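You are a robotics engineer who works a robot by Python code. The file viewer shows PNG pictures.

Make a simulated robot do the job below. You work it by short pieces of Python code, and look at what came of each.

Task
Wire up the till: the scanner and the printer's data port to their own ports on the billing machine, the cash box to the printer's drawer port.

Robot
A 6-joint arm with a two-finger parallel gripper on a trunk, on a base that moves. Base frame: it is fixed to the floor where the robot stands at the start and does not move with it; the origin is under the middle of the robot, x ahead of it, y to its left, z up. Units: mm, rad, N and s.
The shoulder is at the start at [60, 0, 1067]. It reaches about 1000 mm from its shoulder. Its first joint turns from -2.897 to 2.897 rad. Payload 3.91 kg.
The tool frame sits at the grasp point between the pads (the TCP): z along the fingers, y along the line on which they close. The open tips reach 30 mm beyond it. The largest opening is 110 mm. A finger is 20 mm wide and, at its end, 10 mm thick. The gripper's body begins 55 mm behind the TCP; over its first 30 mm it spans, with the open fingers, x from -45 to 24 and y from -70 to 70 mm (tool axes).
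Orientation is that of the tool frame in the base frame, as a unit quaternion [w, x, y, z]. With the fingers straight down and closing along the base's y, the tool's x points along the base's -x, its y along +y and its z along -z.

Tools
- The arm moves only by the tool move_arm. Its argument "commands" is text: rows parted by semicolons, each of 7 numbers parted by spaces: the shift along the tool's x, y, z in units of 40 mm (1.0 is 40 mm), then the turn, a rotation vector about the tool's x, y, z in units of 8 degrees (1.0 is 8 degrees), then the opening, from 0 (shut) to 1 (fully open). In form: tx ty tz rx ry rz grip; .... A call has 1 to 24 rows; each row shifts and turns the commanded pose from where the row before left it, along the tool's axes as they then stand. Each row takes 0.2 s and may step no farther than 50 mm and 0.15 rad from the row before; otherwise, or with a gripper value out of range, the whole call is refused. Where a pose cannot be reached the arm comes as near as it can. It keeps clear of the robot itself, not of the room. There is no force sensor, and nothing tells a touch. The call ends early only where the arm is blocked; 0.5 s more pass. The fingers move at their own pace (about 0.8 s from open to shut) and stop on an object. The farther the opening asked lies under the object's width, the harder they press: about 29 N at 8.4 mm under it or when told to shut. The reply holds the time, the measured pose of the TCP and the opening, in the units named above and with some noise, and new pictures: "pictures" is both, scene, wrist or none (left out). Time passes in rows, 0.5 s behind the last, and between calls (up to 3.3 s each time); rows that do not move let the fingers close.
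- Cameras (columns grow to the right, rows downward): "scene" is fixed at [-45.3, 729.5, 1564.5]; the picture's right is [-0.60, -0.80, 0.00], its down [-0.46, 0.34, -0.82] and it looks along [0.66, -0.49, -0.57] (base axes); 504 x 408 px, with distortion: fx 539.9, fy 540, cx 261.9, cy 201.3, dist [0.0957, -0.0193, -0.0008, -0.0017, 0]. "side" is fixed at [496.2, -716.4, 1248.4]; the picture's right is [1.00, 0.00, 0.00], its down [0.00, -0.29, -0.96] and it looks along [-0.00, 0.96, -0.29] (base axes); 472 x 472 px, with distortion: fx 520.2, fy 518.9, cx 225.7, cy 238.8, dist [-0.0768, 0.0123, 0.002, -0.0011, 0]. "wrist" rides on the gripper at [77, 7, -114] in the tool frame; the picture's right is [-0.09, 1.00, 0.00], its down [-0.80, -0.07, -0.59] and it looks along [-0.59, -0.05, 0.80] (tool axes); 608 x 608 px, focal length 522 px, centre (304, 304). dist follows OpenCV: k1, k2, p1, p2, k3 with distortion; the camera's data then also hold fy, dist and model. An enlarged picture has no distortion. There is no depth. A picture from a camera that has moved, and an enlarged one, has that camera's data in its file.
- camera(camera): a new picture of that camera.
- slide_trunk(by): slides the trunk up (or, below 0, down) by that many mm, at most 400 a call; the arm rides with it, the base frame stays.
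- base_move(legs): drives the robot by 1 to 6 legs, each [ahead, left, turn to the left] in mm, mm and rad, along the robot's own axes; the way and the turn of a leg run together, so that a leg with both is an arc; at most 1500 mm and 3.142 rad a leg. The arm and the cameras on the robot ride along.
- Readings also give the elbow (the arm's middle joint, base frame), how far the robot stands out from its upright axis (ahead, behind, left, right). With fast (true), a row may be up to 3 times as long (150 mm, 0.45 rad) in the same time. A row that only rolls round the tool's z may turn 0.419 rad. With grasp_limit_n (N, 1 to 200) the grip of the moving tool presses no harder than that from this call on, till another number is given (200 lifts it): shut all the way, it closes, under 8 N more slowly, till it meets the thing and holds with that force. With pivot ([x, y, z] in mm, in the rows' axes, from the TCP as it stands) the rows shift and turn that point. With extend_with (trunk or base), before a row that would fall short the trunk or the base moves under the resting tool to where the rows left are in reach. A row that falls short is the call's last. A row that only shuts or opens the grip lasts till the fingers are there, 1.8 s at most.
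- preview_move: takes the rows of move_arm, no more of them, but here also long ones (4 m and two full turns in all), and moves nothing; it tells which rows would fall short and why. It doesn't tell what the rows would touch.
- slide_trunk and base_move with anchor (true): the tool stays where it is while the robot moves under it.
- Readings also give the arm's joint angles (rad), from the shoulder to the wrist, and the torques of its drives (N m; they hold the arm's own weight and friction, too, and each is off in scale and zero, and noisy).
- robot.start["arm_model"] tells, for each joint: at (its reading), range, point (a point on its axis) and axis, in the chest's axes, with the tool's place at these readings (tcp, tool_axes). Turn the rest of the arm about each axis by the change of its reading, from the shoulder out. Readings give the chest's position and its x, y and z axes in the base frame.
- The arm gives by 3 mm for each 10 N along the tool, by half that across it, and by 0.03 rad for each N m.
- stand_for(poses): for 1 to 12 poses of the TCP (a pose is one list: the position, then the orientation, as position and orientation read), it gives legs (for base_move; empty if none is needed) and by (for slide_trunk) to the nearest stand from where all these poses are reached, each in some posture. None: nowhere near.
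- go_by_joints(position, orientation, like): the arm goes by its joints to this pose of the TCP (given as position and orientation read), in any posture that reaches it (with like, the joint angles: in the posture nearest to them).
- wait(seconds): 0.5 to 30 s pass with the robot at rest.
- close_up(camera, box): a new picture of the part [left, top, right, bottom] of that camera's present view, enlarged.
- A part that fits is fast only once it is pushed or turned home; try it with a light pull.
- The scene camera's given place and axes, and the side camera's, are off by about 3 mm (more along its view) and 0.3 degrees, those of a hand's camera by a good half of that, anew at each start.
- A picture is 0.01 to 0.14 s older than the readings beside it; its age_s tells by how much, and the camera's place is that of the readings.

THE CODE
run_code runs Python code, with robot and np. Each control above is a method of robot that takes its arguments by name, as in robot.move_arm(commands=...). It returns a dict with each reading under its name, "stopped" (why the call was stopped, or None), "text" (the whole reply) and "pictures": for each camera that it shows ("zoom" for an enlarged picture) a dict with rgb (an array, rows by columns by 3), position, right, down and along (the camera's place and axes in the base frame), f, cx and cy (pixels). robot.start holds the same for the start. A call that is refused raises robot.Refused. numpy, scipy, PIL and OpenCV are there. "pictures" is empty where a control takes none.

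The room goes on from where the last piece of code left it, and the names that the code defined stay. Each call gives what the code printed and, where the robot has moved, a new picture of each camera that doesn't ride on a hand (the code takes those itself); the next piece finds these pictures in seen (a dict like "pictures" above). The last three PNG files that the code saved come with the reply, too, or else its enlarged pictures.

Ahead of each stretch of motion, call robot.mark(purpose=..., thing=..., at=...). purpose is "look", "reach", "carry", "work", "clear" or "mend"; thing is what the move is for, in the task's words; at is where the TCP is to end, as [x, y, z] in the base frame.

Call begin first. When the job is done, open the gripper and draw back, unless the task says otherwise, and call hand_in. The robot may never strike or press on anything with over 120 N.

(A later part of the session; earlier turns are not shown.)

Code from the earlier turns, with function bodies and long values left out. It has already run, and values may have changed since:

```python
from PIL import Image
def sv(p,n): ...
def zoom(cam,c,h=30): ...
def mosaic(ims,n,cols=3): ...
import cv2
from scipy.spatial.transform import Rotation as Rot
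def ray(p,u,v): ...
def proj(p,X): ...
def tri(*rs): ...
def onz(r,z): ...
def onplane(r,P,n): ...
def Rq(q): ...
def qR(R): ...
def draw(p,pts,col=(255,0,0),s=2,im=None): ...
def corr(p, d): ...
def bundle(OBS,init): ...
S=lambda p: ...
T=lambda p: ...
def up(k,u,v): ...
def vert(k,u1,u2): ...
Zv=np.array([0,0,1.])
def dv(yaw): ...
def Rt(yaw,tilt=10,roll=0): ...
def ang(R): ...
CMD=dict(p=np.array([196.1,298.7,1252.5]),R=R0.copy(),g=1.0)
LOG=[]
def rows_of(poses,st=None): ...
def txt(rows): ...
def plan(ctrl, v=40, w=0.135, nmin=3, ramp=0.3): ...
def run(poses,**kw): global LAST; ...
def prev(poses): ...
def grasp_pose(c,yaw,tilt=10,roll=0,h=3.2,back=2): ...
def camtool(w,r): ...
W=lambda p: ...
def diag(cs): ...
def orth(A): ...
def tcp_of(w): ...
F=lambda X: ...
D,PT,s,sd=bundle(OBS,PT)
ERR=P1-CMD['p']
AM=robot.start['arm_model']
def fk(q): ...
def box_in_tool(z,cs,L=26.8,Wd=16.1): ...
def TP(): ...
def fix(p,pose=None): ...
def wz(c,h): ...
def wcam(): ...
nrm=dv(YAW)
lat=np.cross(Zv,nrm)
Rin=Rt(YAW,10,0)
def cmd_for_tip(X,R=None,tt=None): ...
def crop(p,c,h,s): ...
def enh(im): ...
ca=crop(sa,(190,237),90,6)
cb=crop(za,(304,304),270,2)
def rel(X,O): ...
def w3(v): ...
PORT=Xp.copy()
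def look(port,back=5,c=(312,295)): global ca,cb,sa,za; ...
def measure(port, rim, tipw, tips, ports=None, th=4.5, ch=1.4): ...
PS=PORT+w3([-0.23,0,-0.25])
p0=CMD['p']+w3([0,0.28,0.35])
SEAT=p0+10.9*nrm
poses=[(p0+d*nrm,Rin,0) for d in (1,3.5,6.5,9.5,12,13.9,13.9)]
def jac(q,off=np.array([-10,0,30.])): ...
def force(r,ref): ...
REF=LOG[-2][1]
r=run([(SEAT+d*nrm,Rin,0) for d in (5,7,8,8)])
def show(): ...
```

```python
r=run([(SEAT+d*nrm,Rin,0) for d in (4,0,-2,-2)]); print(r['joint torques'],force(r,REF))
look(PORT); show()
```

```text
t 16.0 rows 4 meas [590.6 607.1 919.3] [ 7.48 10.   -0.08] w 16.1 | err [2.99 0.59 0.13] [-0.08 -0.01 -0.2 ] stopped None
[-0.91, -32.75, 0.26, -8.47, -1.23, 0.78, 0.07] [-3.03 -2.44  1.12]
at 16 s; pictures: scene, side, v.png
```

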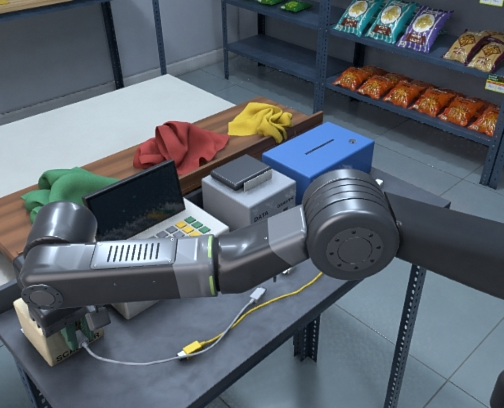

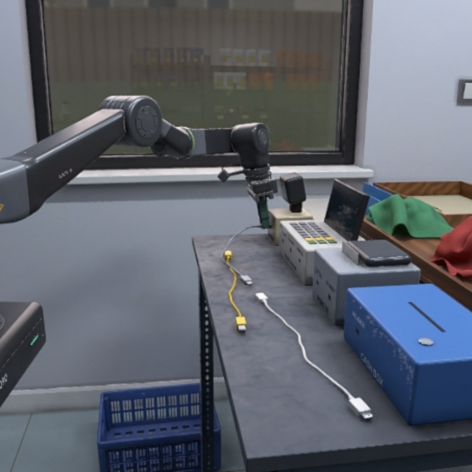

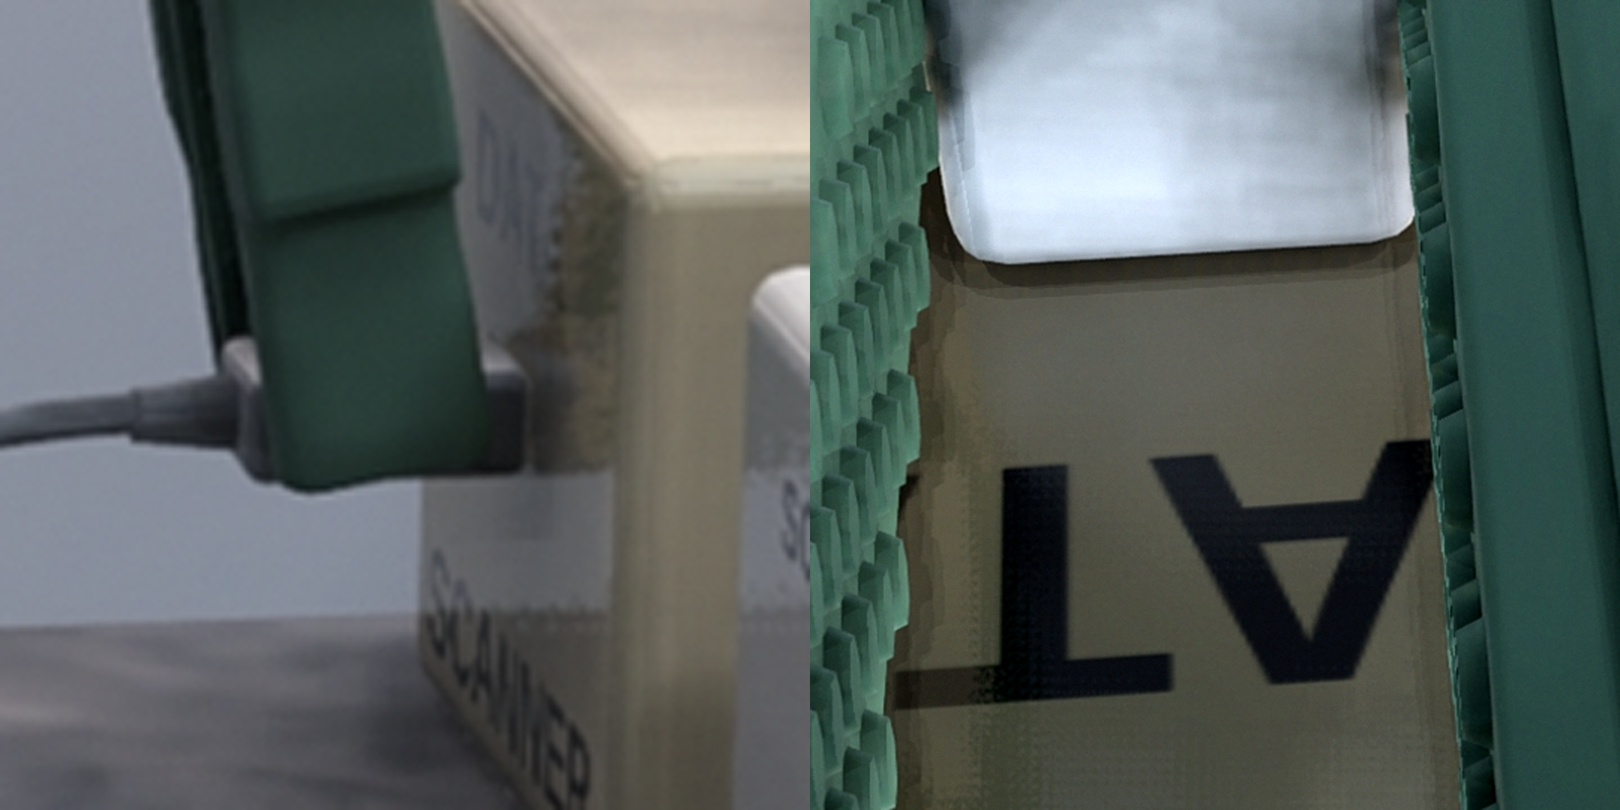

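```python
e1=zoom('scene',(259,294),34); e2=zoom('side',(250,282),39)
c1=crop(e1,(252,204),100,4); c2=crop(e2,(236,236),100,4)
mosaic([c1['rgb'],c2['rgb']],'z.png',2); mosaic([e1['rgb'],e2['rgb']],'y.png',2)
sv(np.array(Image.open('z.png')),'v.png')
```

```text
at 16 s; pictures: z.png, y.png, v.png
```

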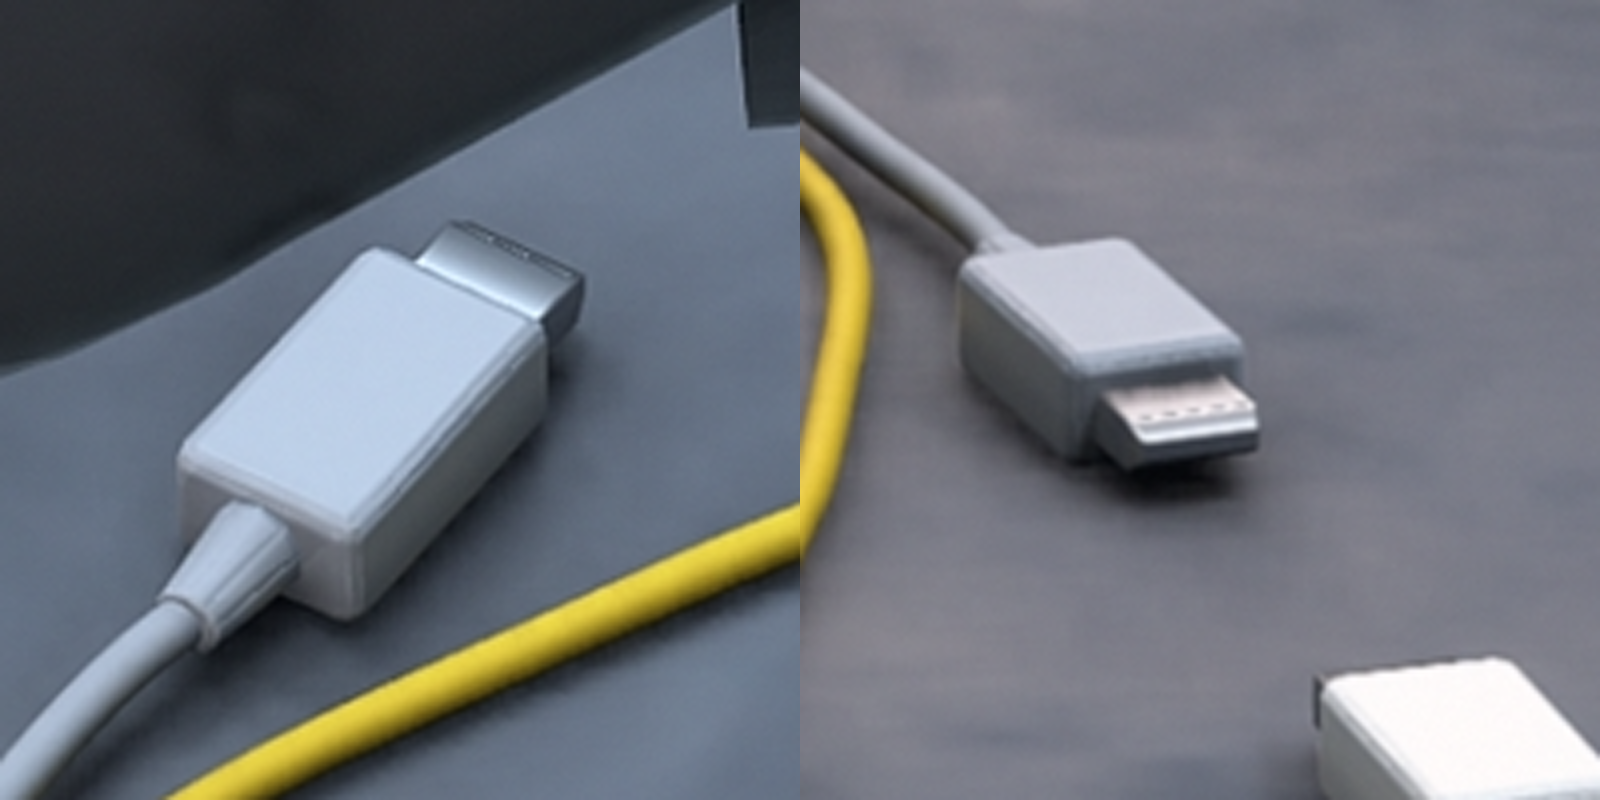

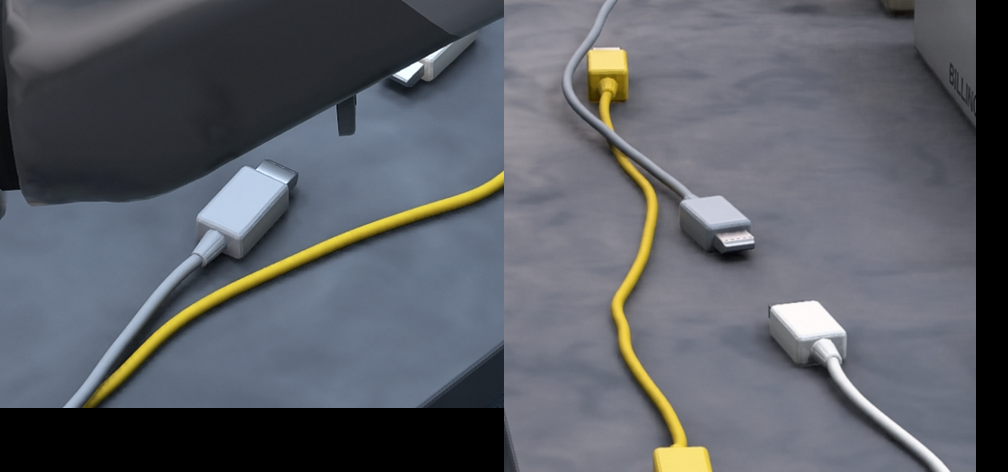

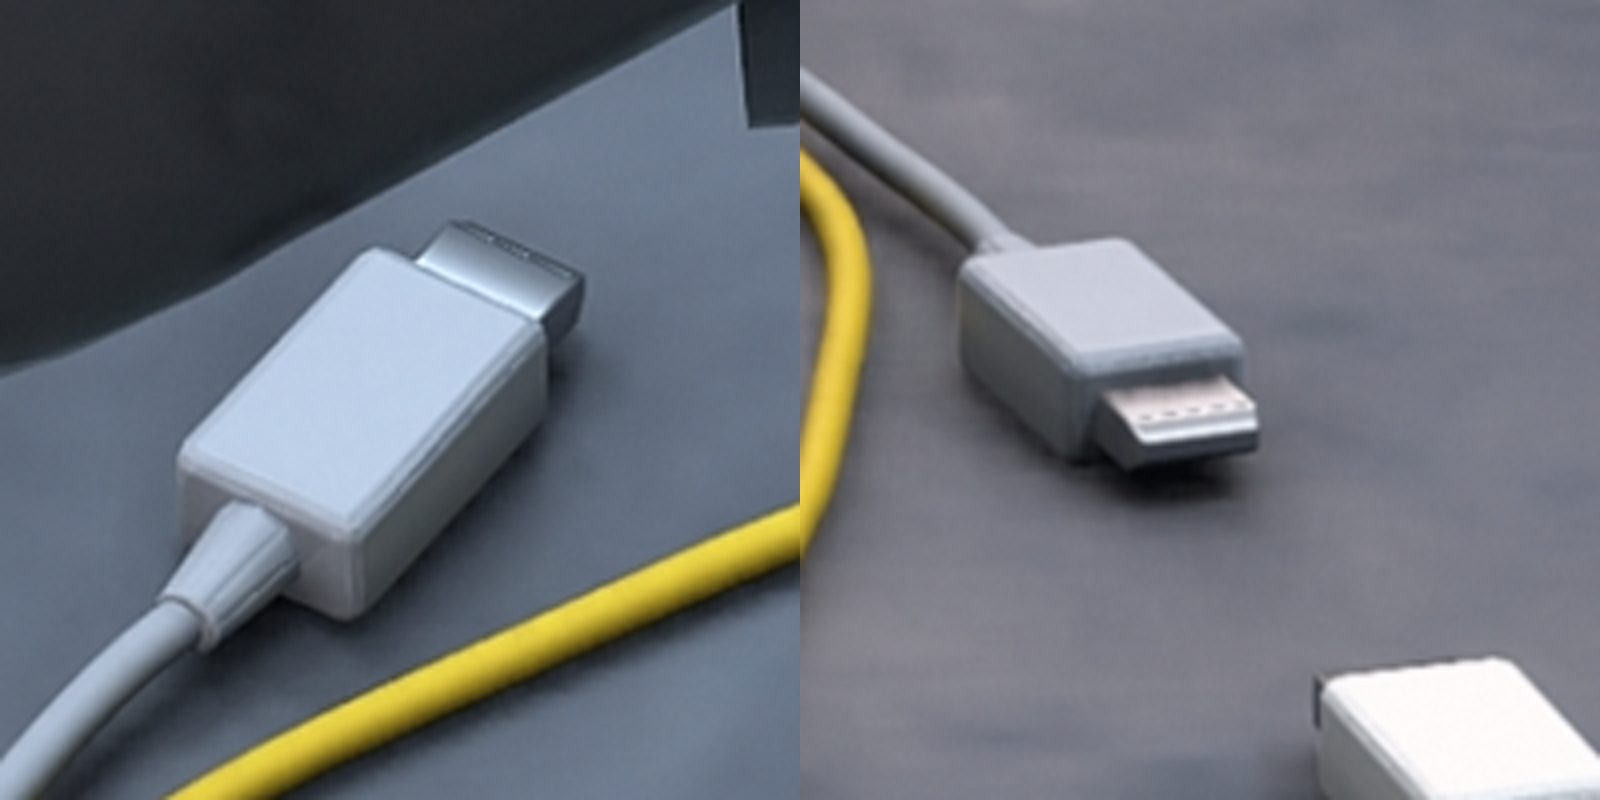

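```python
cs=[(374,243),(178,462),(355,536),(547,322)]; ss=[(1242-800,345),(1125-800,238),(960-800,262),(1077-800,372)]
X,e=tri(ray(S(c1),*diag(cs)),ray(T(c2),*diag(ss))); print(X,e)
def plug_from(pic,cs,z):
    # corners: front, back, back, front
    Q=np.array([onz(ray(pic,*u),z) for u in cs]); ax=(Q[0]-Q[1]+Q[3]-Q[2])/2; wd=(Q[0]-Q[3]+Q[1]-Q[2])/2
    y=np.degrees(np.arctan2(ax[1],ax[0])); y2=(np.degrees(np.arctan2(wd[1],wd[0]))-y)%180-90
    print('centre',Q.mean(0),'yaw',y,'cross',y2,'L',np.linalg.norm(ax),'W',np.linalg.norm(wd)); return Q.mean(0),y
c_,y_=plug_from(S(c1),cs,859.75)
for u in [(200,795),(350,722),(500,655),(650,590),(795,528)]:
    q=onz(ray(S(c1),*u),851.8)-c_; print(q@dv(y_),q@np.cross(Zv,dv(y_)))
```

```text
[536.45 305.54 859.16] [0.1289261090957313, 0.1289261090955181]
centre [535.95 305.83 859.75] yaw -68.9015607818889 cross 0.5601520716475648 L 27.374760893651633 W 15.700111594541267
-35.39052945883541 -8.10385663886056
-23.231337231733306 -13.53926195501482
-11.445271684919927 -19.373116168867842
0.2990582735410303 -25.38413646462865
11.702500562600115 -31.304796522893845
at 16 s; pictures: none, as the robot has not moved
```

```python
def release(seat,g=0.27):
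    robot.mark(purpose='clear',thing='let go of the seated plug',at=list(map(float,seat+ERR+[-12,0,45])))
    return run([(seat,Rin,0),(seat,Rin,g)])
gp,Rg=grasp_pose([536.2,305.7],-68.9,10,0,3.2,1.2)
hov=gp-40*Rg[:,2]-ERR
release(SEAT)
p0=CMD['p'].copy()
path=plan([(p0+w3([-16,0,62]),Rin,0.27),((p0+hov)/2+[-20,0,60],Rt(-32,10,0),0.24),(hov-45*Rg[:,2],Rg,0.21),(hov,Rg,0.21)],v=32,w=0.125)
prev(path)
robot.mark(purpose='reach',thing='scanner cable (grey), second plug',at=list(map(float,gp)))
r=run(path)
wa=wcam(); uv=proj(W(wa),[536.2,305.7,859.7]); z1=wz(uv,55)
e3=zoom('scene',(85,338),40)
mosaic([wa['rgb'],z1['rgb'],e3['rgb']],'v.png')
```

```text
t 17.0 rows 2 meas [591.5 606.5 919.6] [ 7.48 10.   -0.08] w 29.8 | err [ 1.91 -0.28  0.43] [-0.08 -0.01 -0.2 ] stopped None
17 every row is in reach
t 21.1 rows 17 meas [529.8 319.8 921.6] [-68.74  10.13  -0.17] w 23.9 | err [0.84 0.66 0.74] [-0.18  0.11  0.16] stopped None
at 21 s; pictures: scene, side, v.png
```

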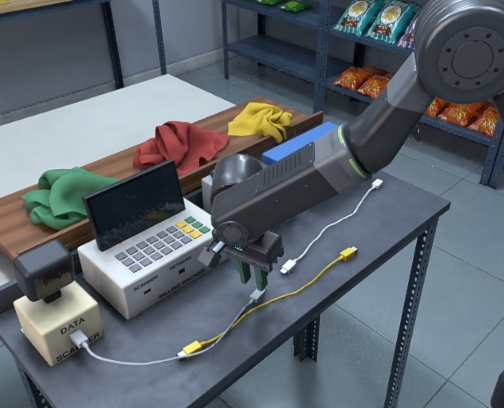

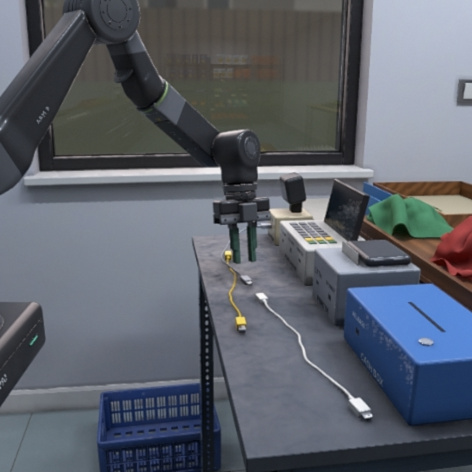

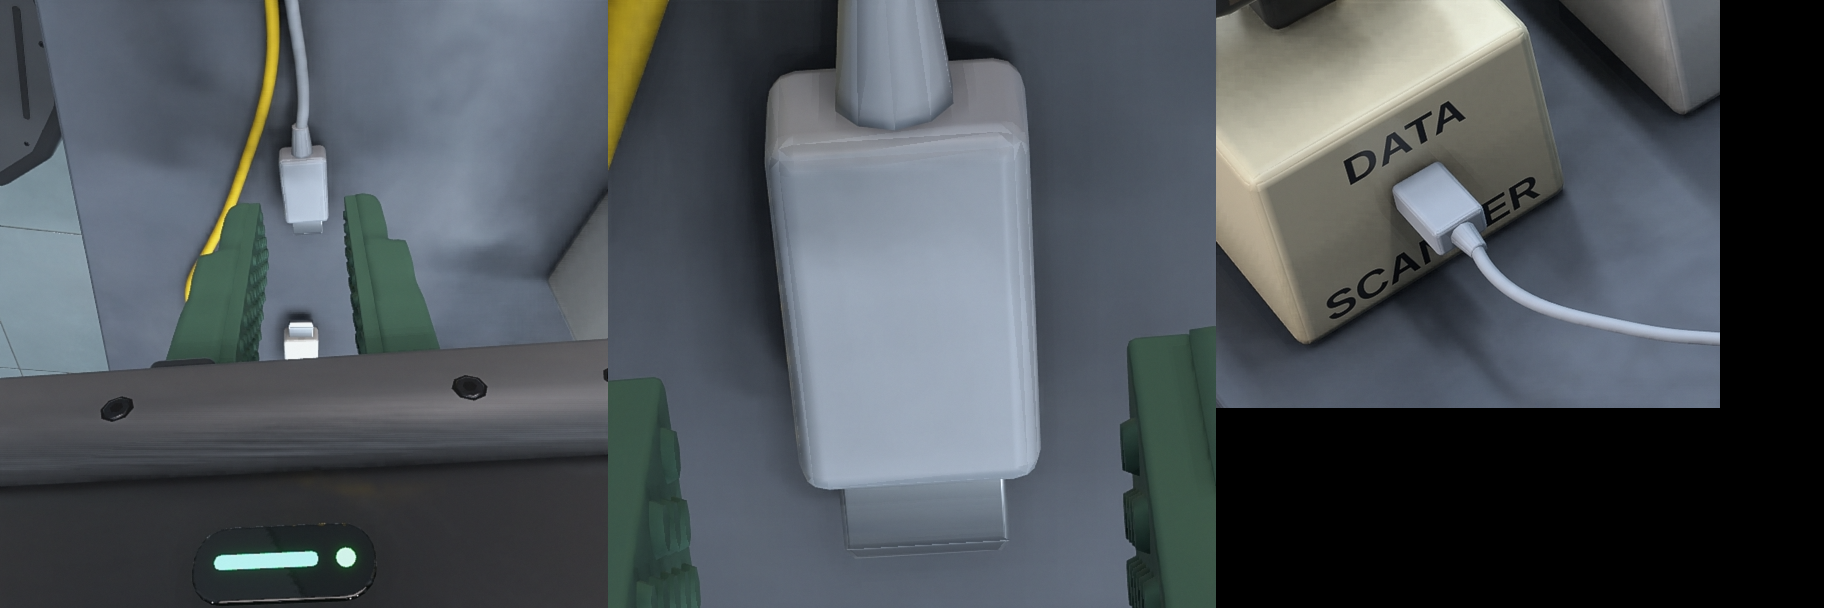

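```python
gc3=[(769-608,147),(1025-608,133),(1037-608,475),(807-608,491)]
print(box_in_tool(z1,gc3))
c_,y_=plug_from(W(z1),[gc3[3],gc3[0],gc3[1],gc3[2]],859.75)
s1=zoom('side',(245,258),39); P,R=TP()
mosaic([draw(T(s1),[P+R@np.array([x,y,30]) for x in(-10,10) for y in(-11.9,11.9)]+[[536.2,305.7,859.75]])],'v.png',1)
```

```text
(array([536.18, 305.18, 860.8 ]), np.float64(-70.27455825131229), array([-3.01, -0.2 , 62.61]), np.float64(1.641050240506786))
centre [536.4  304.48 859.75] yaw -70.27989632822825 cross 0.10340380447608766 L 27.049620174034878 W 16.116739808376295
at 21 s; pictures: v.png
```

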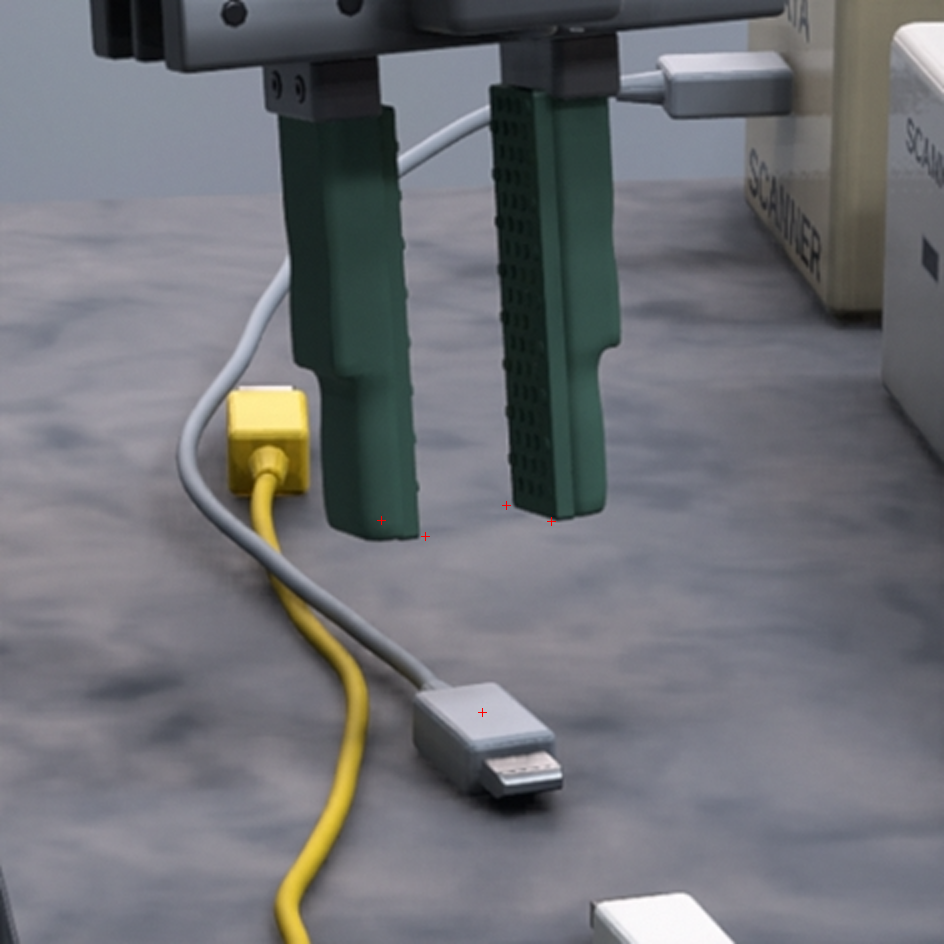

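```python
gp,Rg=grasp_pose([536.3,304.9],-70.3,10,0,3.4,1.5)
p=gp-ERR; sh=1.5*Rg[:,1]
r=run(plan([(p+sh-15*Rg[:,2],Rg,0.21),(p+sh,Rg,0.21)],v=14)+[(p,Rg,0.17),(p,Rg,0.0)])
z6=wz((305,245),60); s4=zoom('side',(248,268),39)
mosaic([wcam()['rgb'],z6['rgb'],cv2.resize(s4['rgb'],(608,608))],'v.png')
```

```text
t 22.6 rows 6 meas [533.1 312.2 884.6] [-70.39   9.87  -0.06] w 15.6 | err [ 1.5  -0.    2.93] [ 0.1   0.1  -0.09] stopped None
at 23 s; pictures: scene, side, v.png
```

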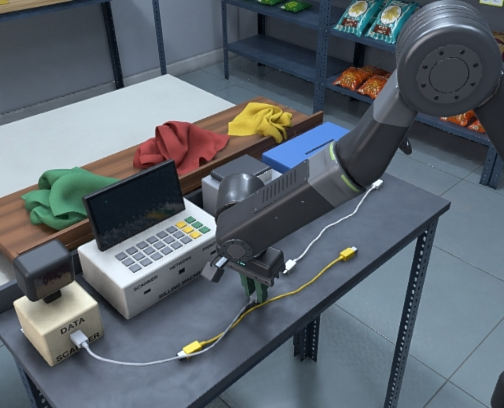

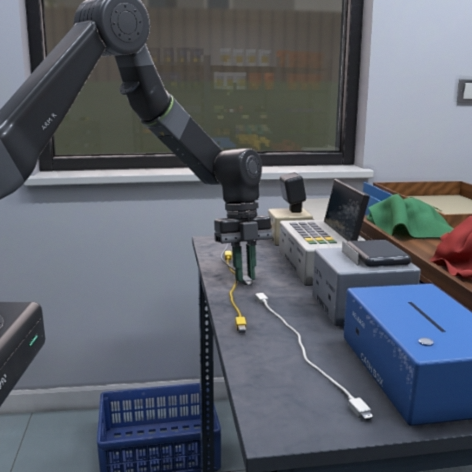

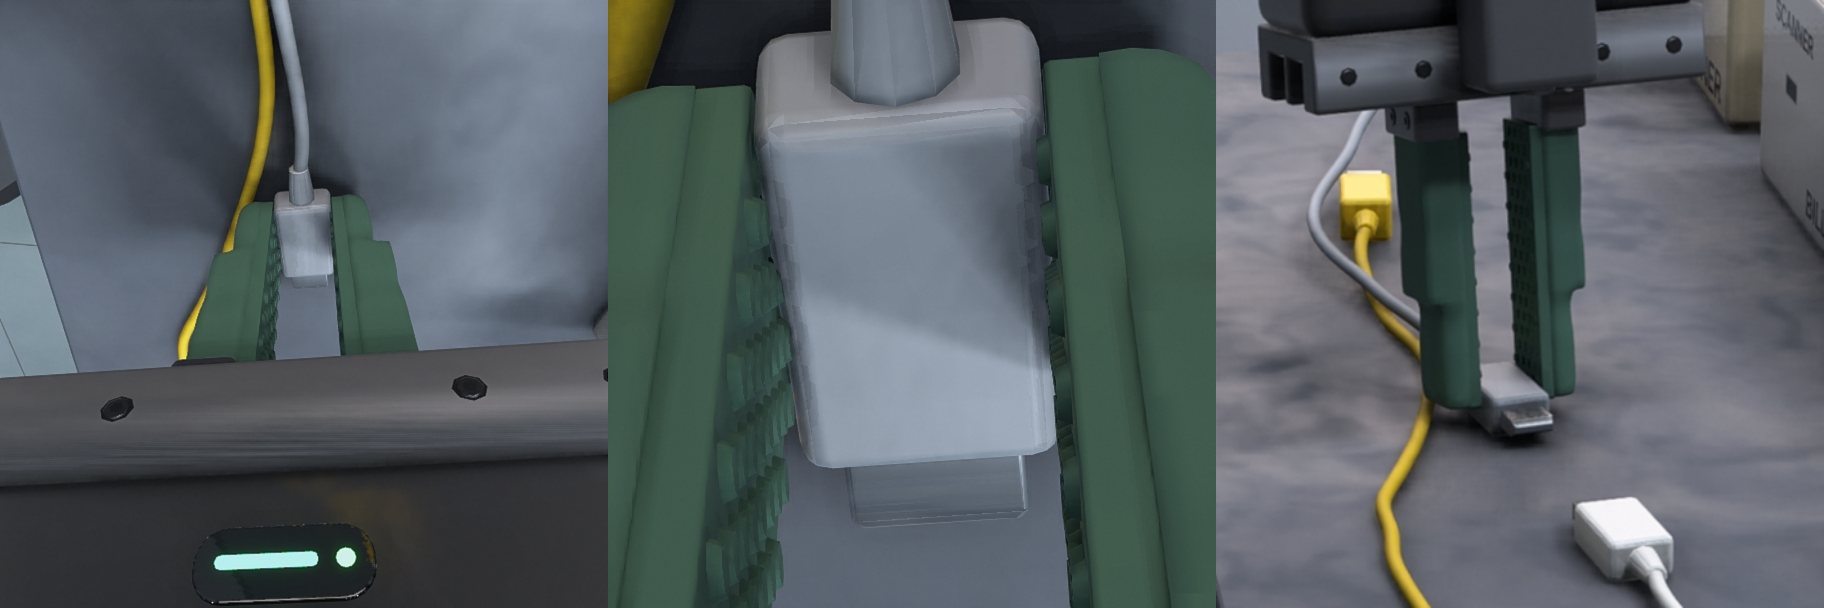

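```python
print(box_in_tool(z6,[(757-608,127),(1036-608,108),(1053-608,452),(802-608,470)]))
tip_t=np.array([-23.3,0.2,32.6])
PORT=PT['bs']+[0,-0.8,0.4]
pre=cmd_for_tip(PORT-8*nrm); p0=CMD['p'].copy()
ctrl=[(p0+[0,4,42],Rt(-68,10,0),0),(np.array([540,400,p0[2]+50]),Rt(-30,10,0),0),(pre-40*nrm+[0,0,4],Rt(5,10,0),0),(pre,Rin,0)]
path=plan(ctrl,v=24,w=0.12); prev(path)
robot.mark(purpose='carry',thing="grey cable's plug to the billing machine's SCANNER port",at=list(map(float,pre+ERR)))
r=run(path); REF=r
look(PORT,c=(312,298))
```

```text
(array([536.24, 304.69, 858.77]), np.float64(-71.11356566062922), array([-2.62, -0.13, 24.81]), np.float64(2.2590122174896123))
16 every row is in reach
t 26.1 rows 16 meas [593.5 469.5 918.4] [ 7.49 10.01  0.04] w 15.6 | err [ 1.28 -1.2  -0.32] [ 0.04 -0.   -0.19] stopped None
at 26 s; pictures: scene, side
```

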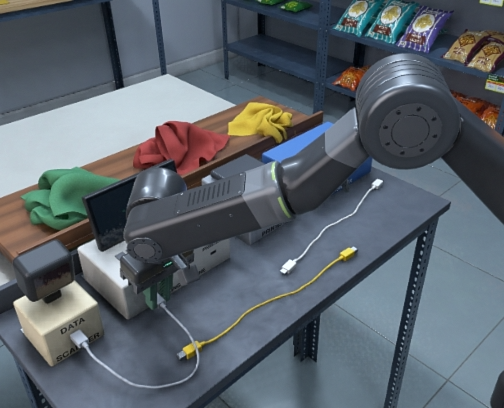

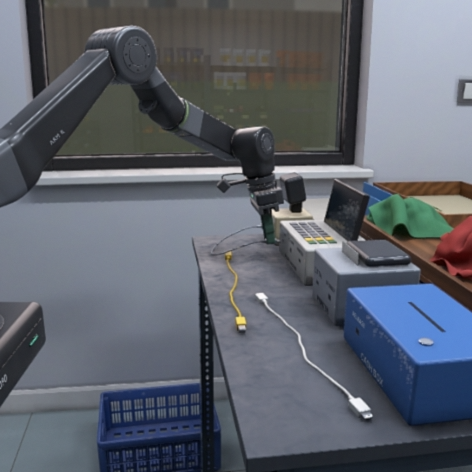

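View /workdir/runs/start0/z.png

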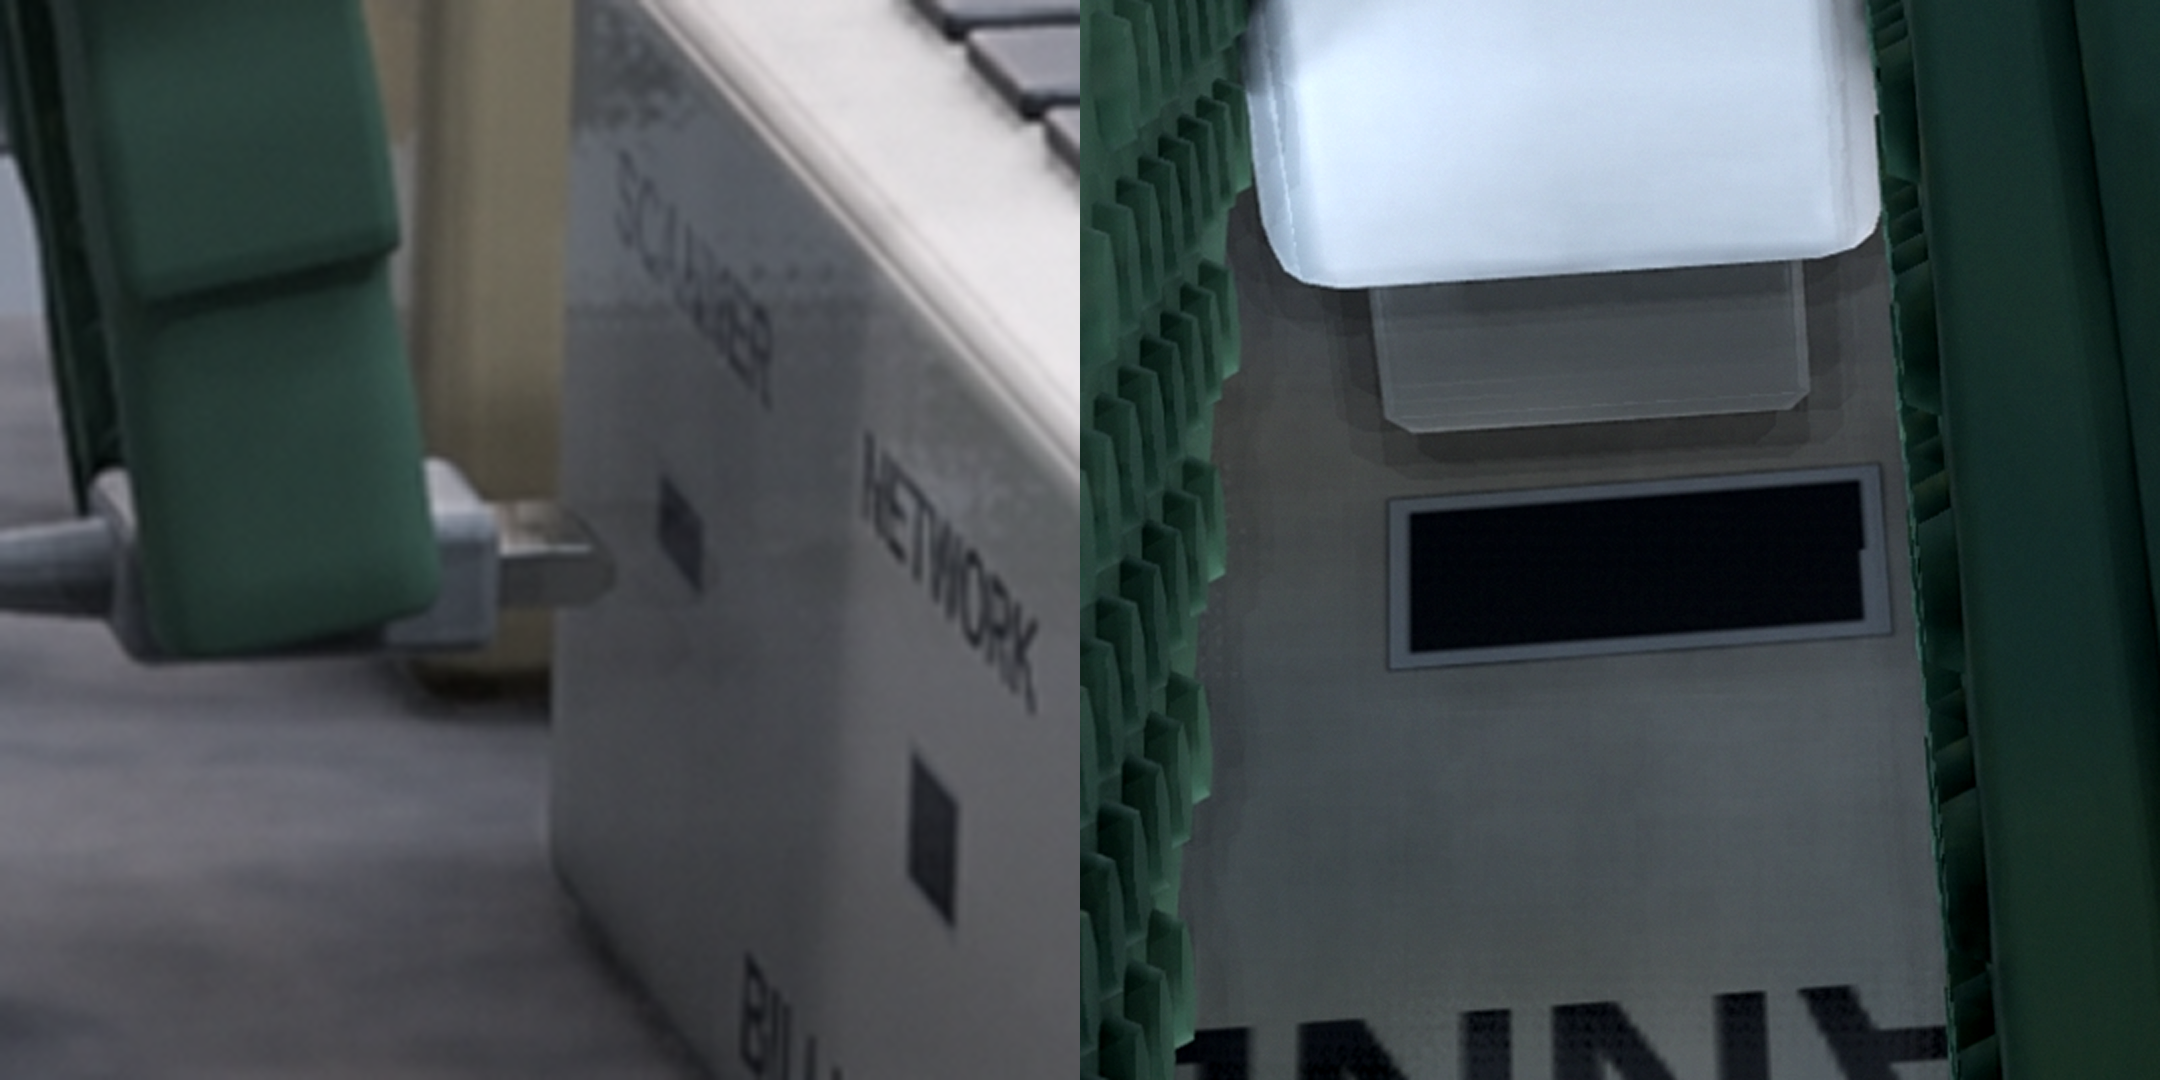

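```python
off,Xp=measure(PORT,[(1387,499),(1881,463),(1892,634),(1388,671)],[(1386,419),(1809,394)],(596,500,604),(681,535))
print(off,Xp-PORT)
```

```text
port [630.68 474.94 891.51] wrist [-0.   -0.   -0.05] side [0.03 0.   0.03]
width 11.840364586206668 skew 0.20890583299276178 along wrist -6.59715331240778 along side -6.438676090780085 lat -0.5689021519728481 dz -0.8473283182937621
[-6.52 -0.57 -0.85] [-0.23  0.13 -0.22]
at 26 s; pictures: none, as the robot has not moved
```

```python
def insert(off,what,depth=9.0,press=8,Rr=None):
    global SEAT,RI
    RI=Rin if Rr is None else Rr
    p0=CMD['p']+w3([0,-off[1],-off[2]]); face=p0-off[0]*nrm; SEAT=face+depth*nrm
    robot.mark(purpose='work',thing=what,at=list(map(float,SEAT+ERR)))
    ds=[d for d in (-4.5,) if d>off[0]+1]+[-2,0.5,3.5,6.5]+([9.5] if depth>11 else [])+[depth]
    r=run([(face+d*nrm,RI,0) for d in ds]); f=force(r,REF); print('force',f)
    if f[0]>11: print('does not enter freely'); look(PORT); show(); return False
    r=run([(SEAT+d*nrm,RI,0) for d in (3,6,press,press)]); print('force',force(r,REF))
    look(PORT); show(); return True
def pull(d=2):
    r=run([(SEAT+x*nrm,RI,0) for x in (4,0,-d,-d)]); print('force',force(r,REF))
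    old=ca; look(PORT); mosaic([cv2.resize(x,(720,720),interpolation=cv2.INTER_AREA) for x in (old['rgb'],ca['rgb'],enh(cb['rgb']))],'v.png')
ok=insert(off,"push the grey plug into the billing machine's SCANNER port")
```

```text
t 27.6 rows 6 meas [604.1 473.3 920.7] [ 7.47  9.54 -0.16] w 15.6 | err [-3.43 -0.04  1.14] [-0.22  0.44 -0.21] stopped None
force [10.99  1.13 -1.04]
t 28.4 rows 4 meas [609.9 472.9 920.7] [ 7.56  8.94 -0.36] w 15.6 | err [-5.55 -1.51  1.14] [-0.5   1.   -0.12] stopped None
force [19.8   3.02 -0.63]
at 28 s; pictures: scene, side, v.png
```

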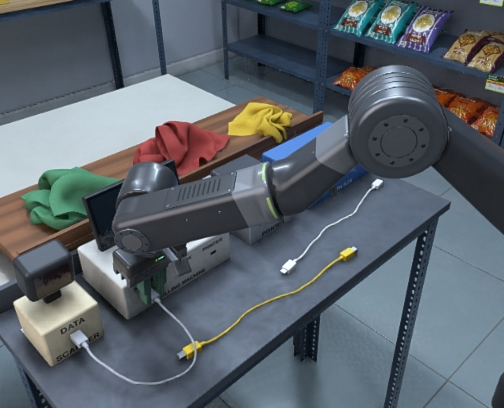

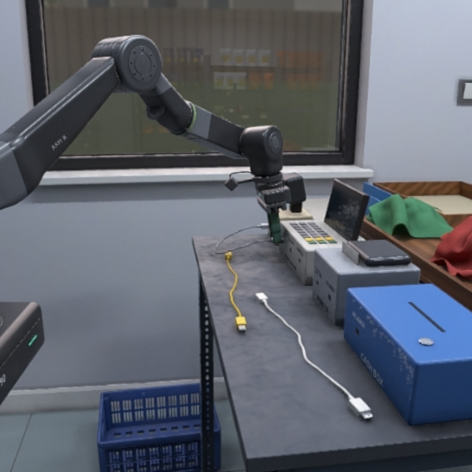

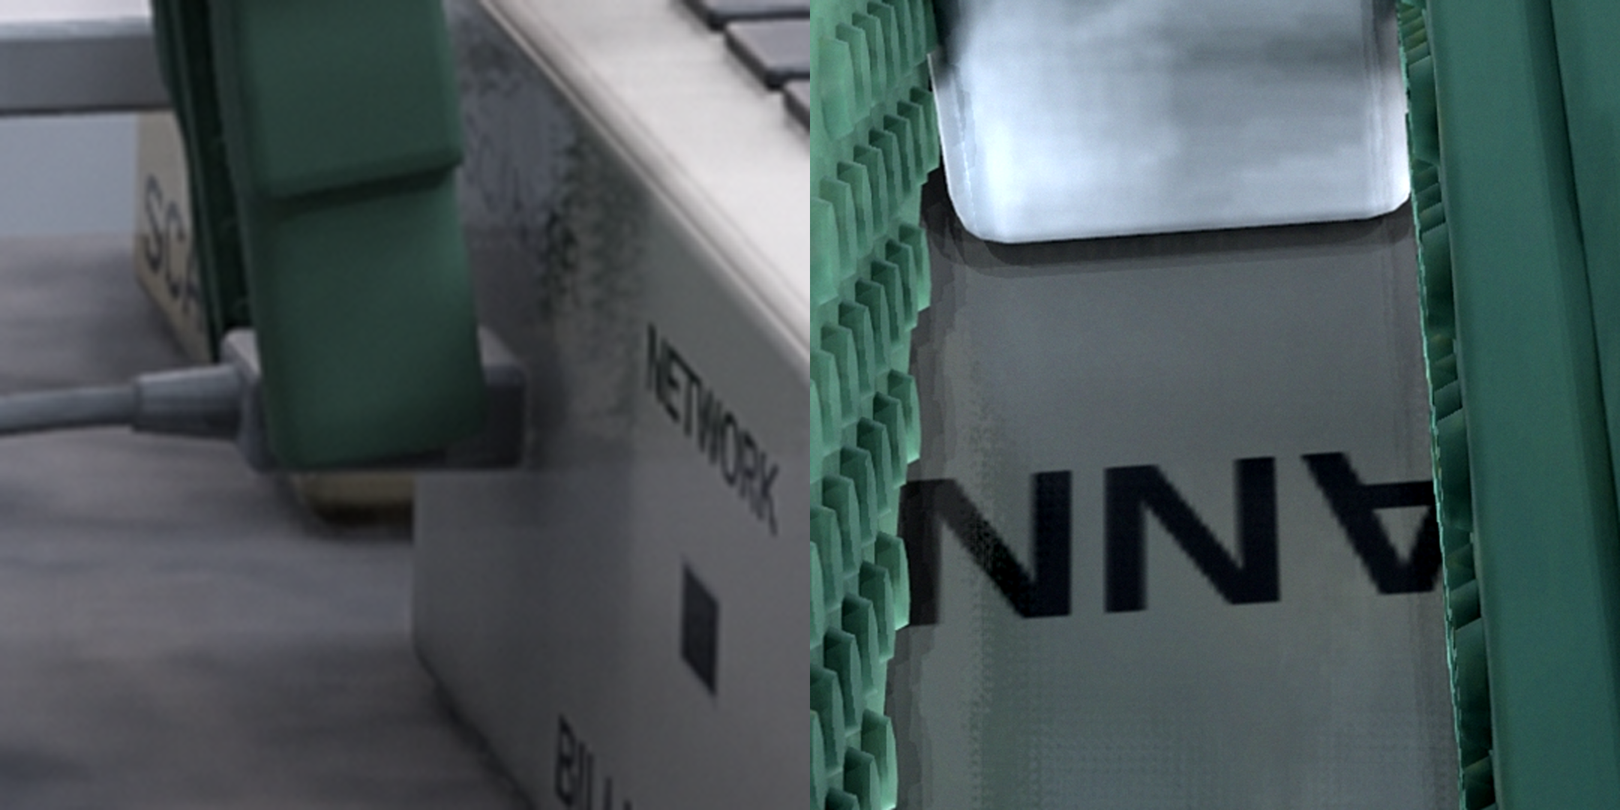

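```python
pull()
e1=zoom('scene',(185,350),45); e2=zoom('side',(235,250),39); e3=zoom('scene',(288,267),34)
mosaic([e1['rgb'],e2['rgb'],e3['rgb']],'y.png',3)
```

```text
t 29.3 rows 4 meas [609.4 472.6 920.2] [ 7.61 10.01  0.14] w 15.6 | err [ 3.86 -0.47  0.64] [ 0.14  0.01 -0.07] stopped None
force [-0.38 -1.34 -0.6 ]
at 29 s; pictures: scene, side, y.png
```

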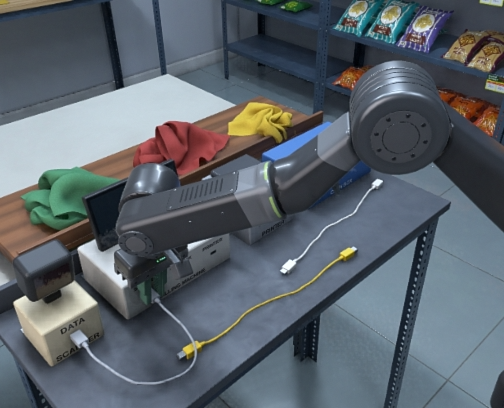

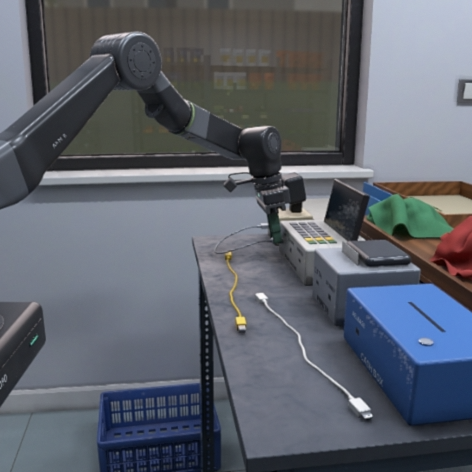

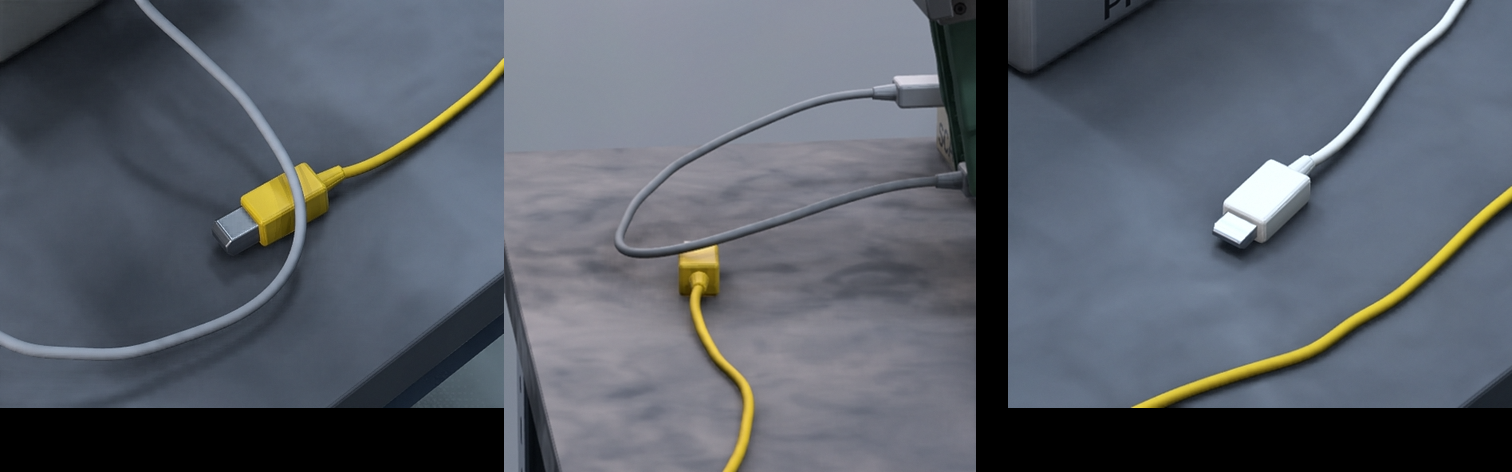

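View /workdir/runs/start0/v.png

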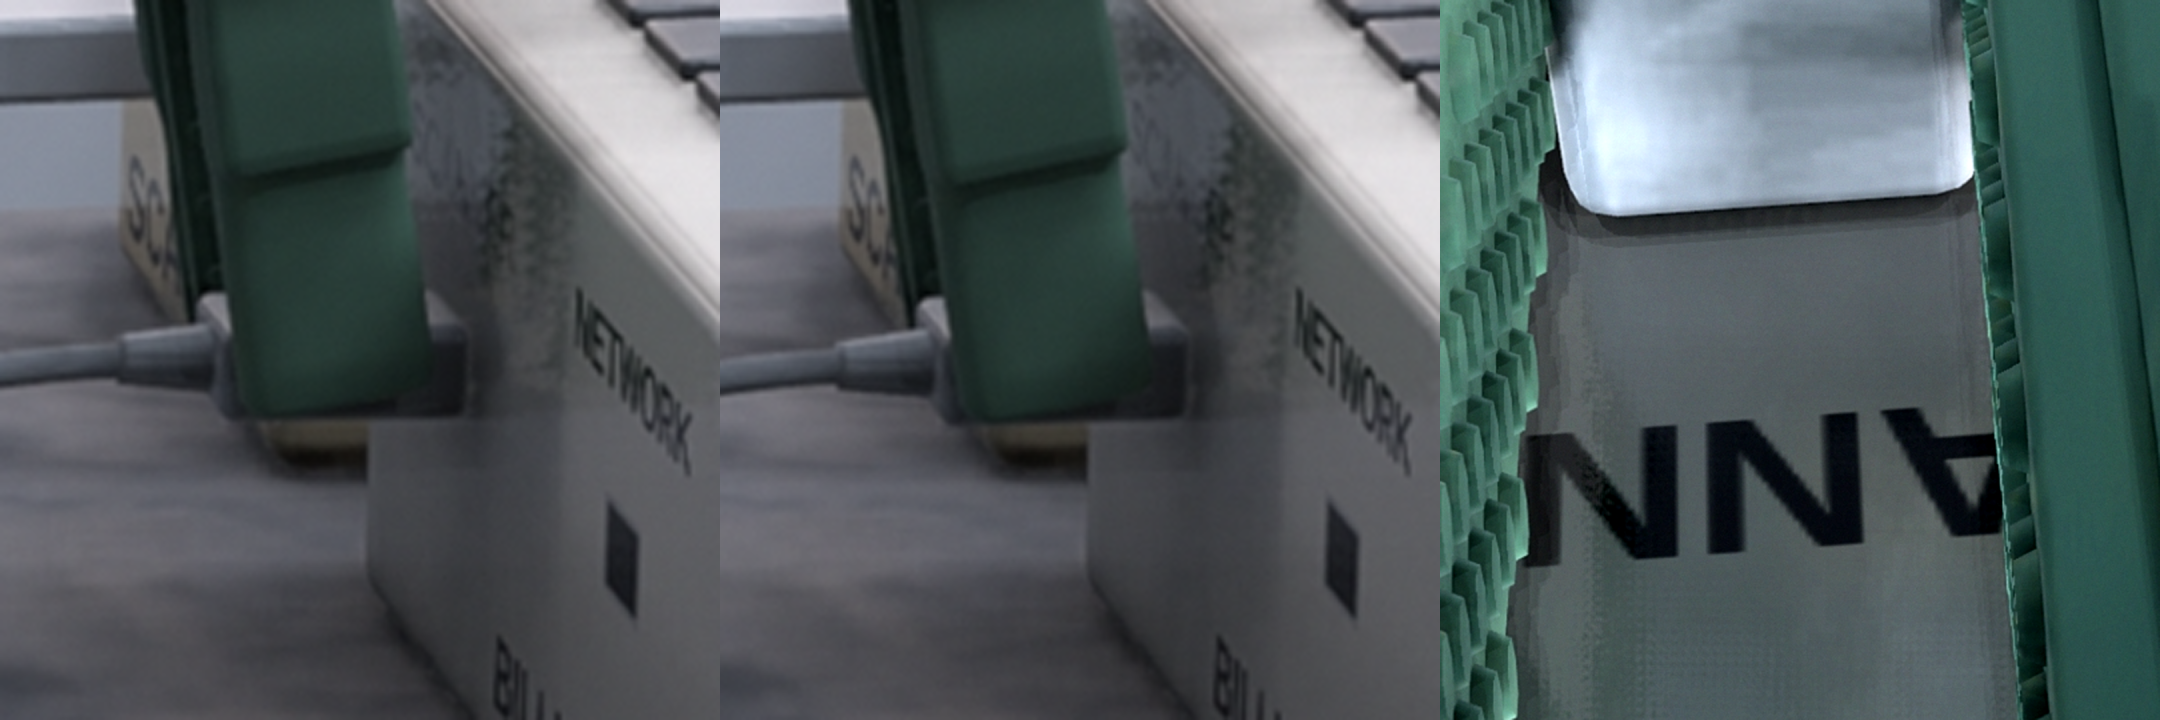

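```python
for cmd,r in LOG[-4:]: print(cmd['p'],r['position'],r['joint torques'])
```

```text
[592.22 470.7  918.72] [593.5, 469.5, 918.4] [-0.6, -28.06, 0.36, -7.7, -1.09, -0.13, 0.02]
[607.53 473.34 919.56] [604.1, 473.3, 920.7] [3.32, -28.53, 0.29, -11.49, -2.45, -2.09, -0.03]
[615.45 474.41 919.56] [609.9, 472.9, 920.7] [5.53, -29.78, 0.23, -14.91, -3.59, -3.91, 0.0]
[605.54 473.07 919.56] [609.4, 472.6, 920.2] [0.6, -27.2, 0.21, -7.71, -1.02, 0.21, 0.0]
at 29 s; pictures: none, as the robot has not moved
```

```python
r=run([(SEAT-3.5*nrm,RI,0)]); print(r['joint torques'],force(r,REF))
old=ca; look(PORT); mosaic([cv2.resize(x,(640,640),interpolation=cv2.INTER_AREA) for x in (old['rgb'],ca['rgb'],enh(cb['rgb']))],'m.png'); sv(np.array(Image.open('m.png')),'v.png')
```

```text
t 29.7 rows 1 meas [608.1 473.9 920.7] [ 7.61 10.36  0.12] w 15.6 | err [4.04 1.03 1.14] [ 0.16 -0.34 -0.07] stopped None
[-2.71, -27.53, 0.28, -5.98, -0.22, 1.35, 0.04] [-7.72 -1.37  1.59]
at 30 s; pictures: scene, side, m.png, v.png
```

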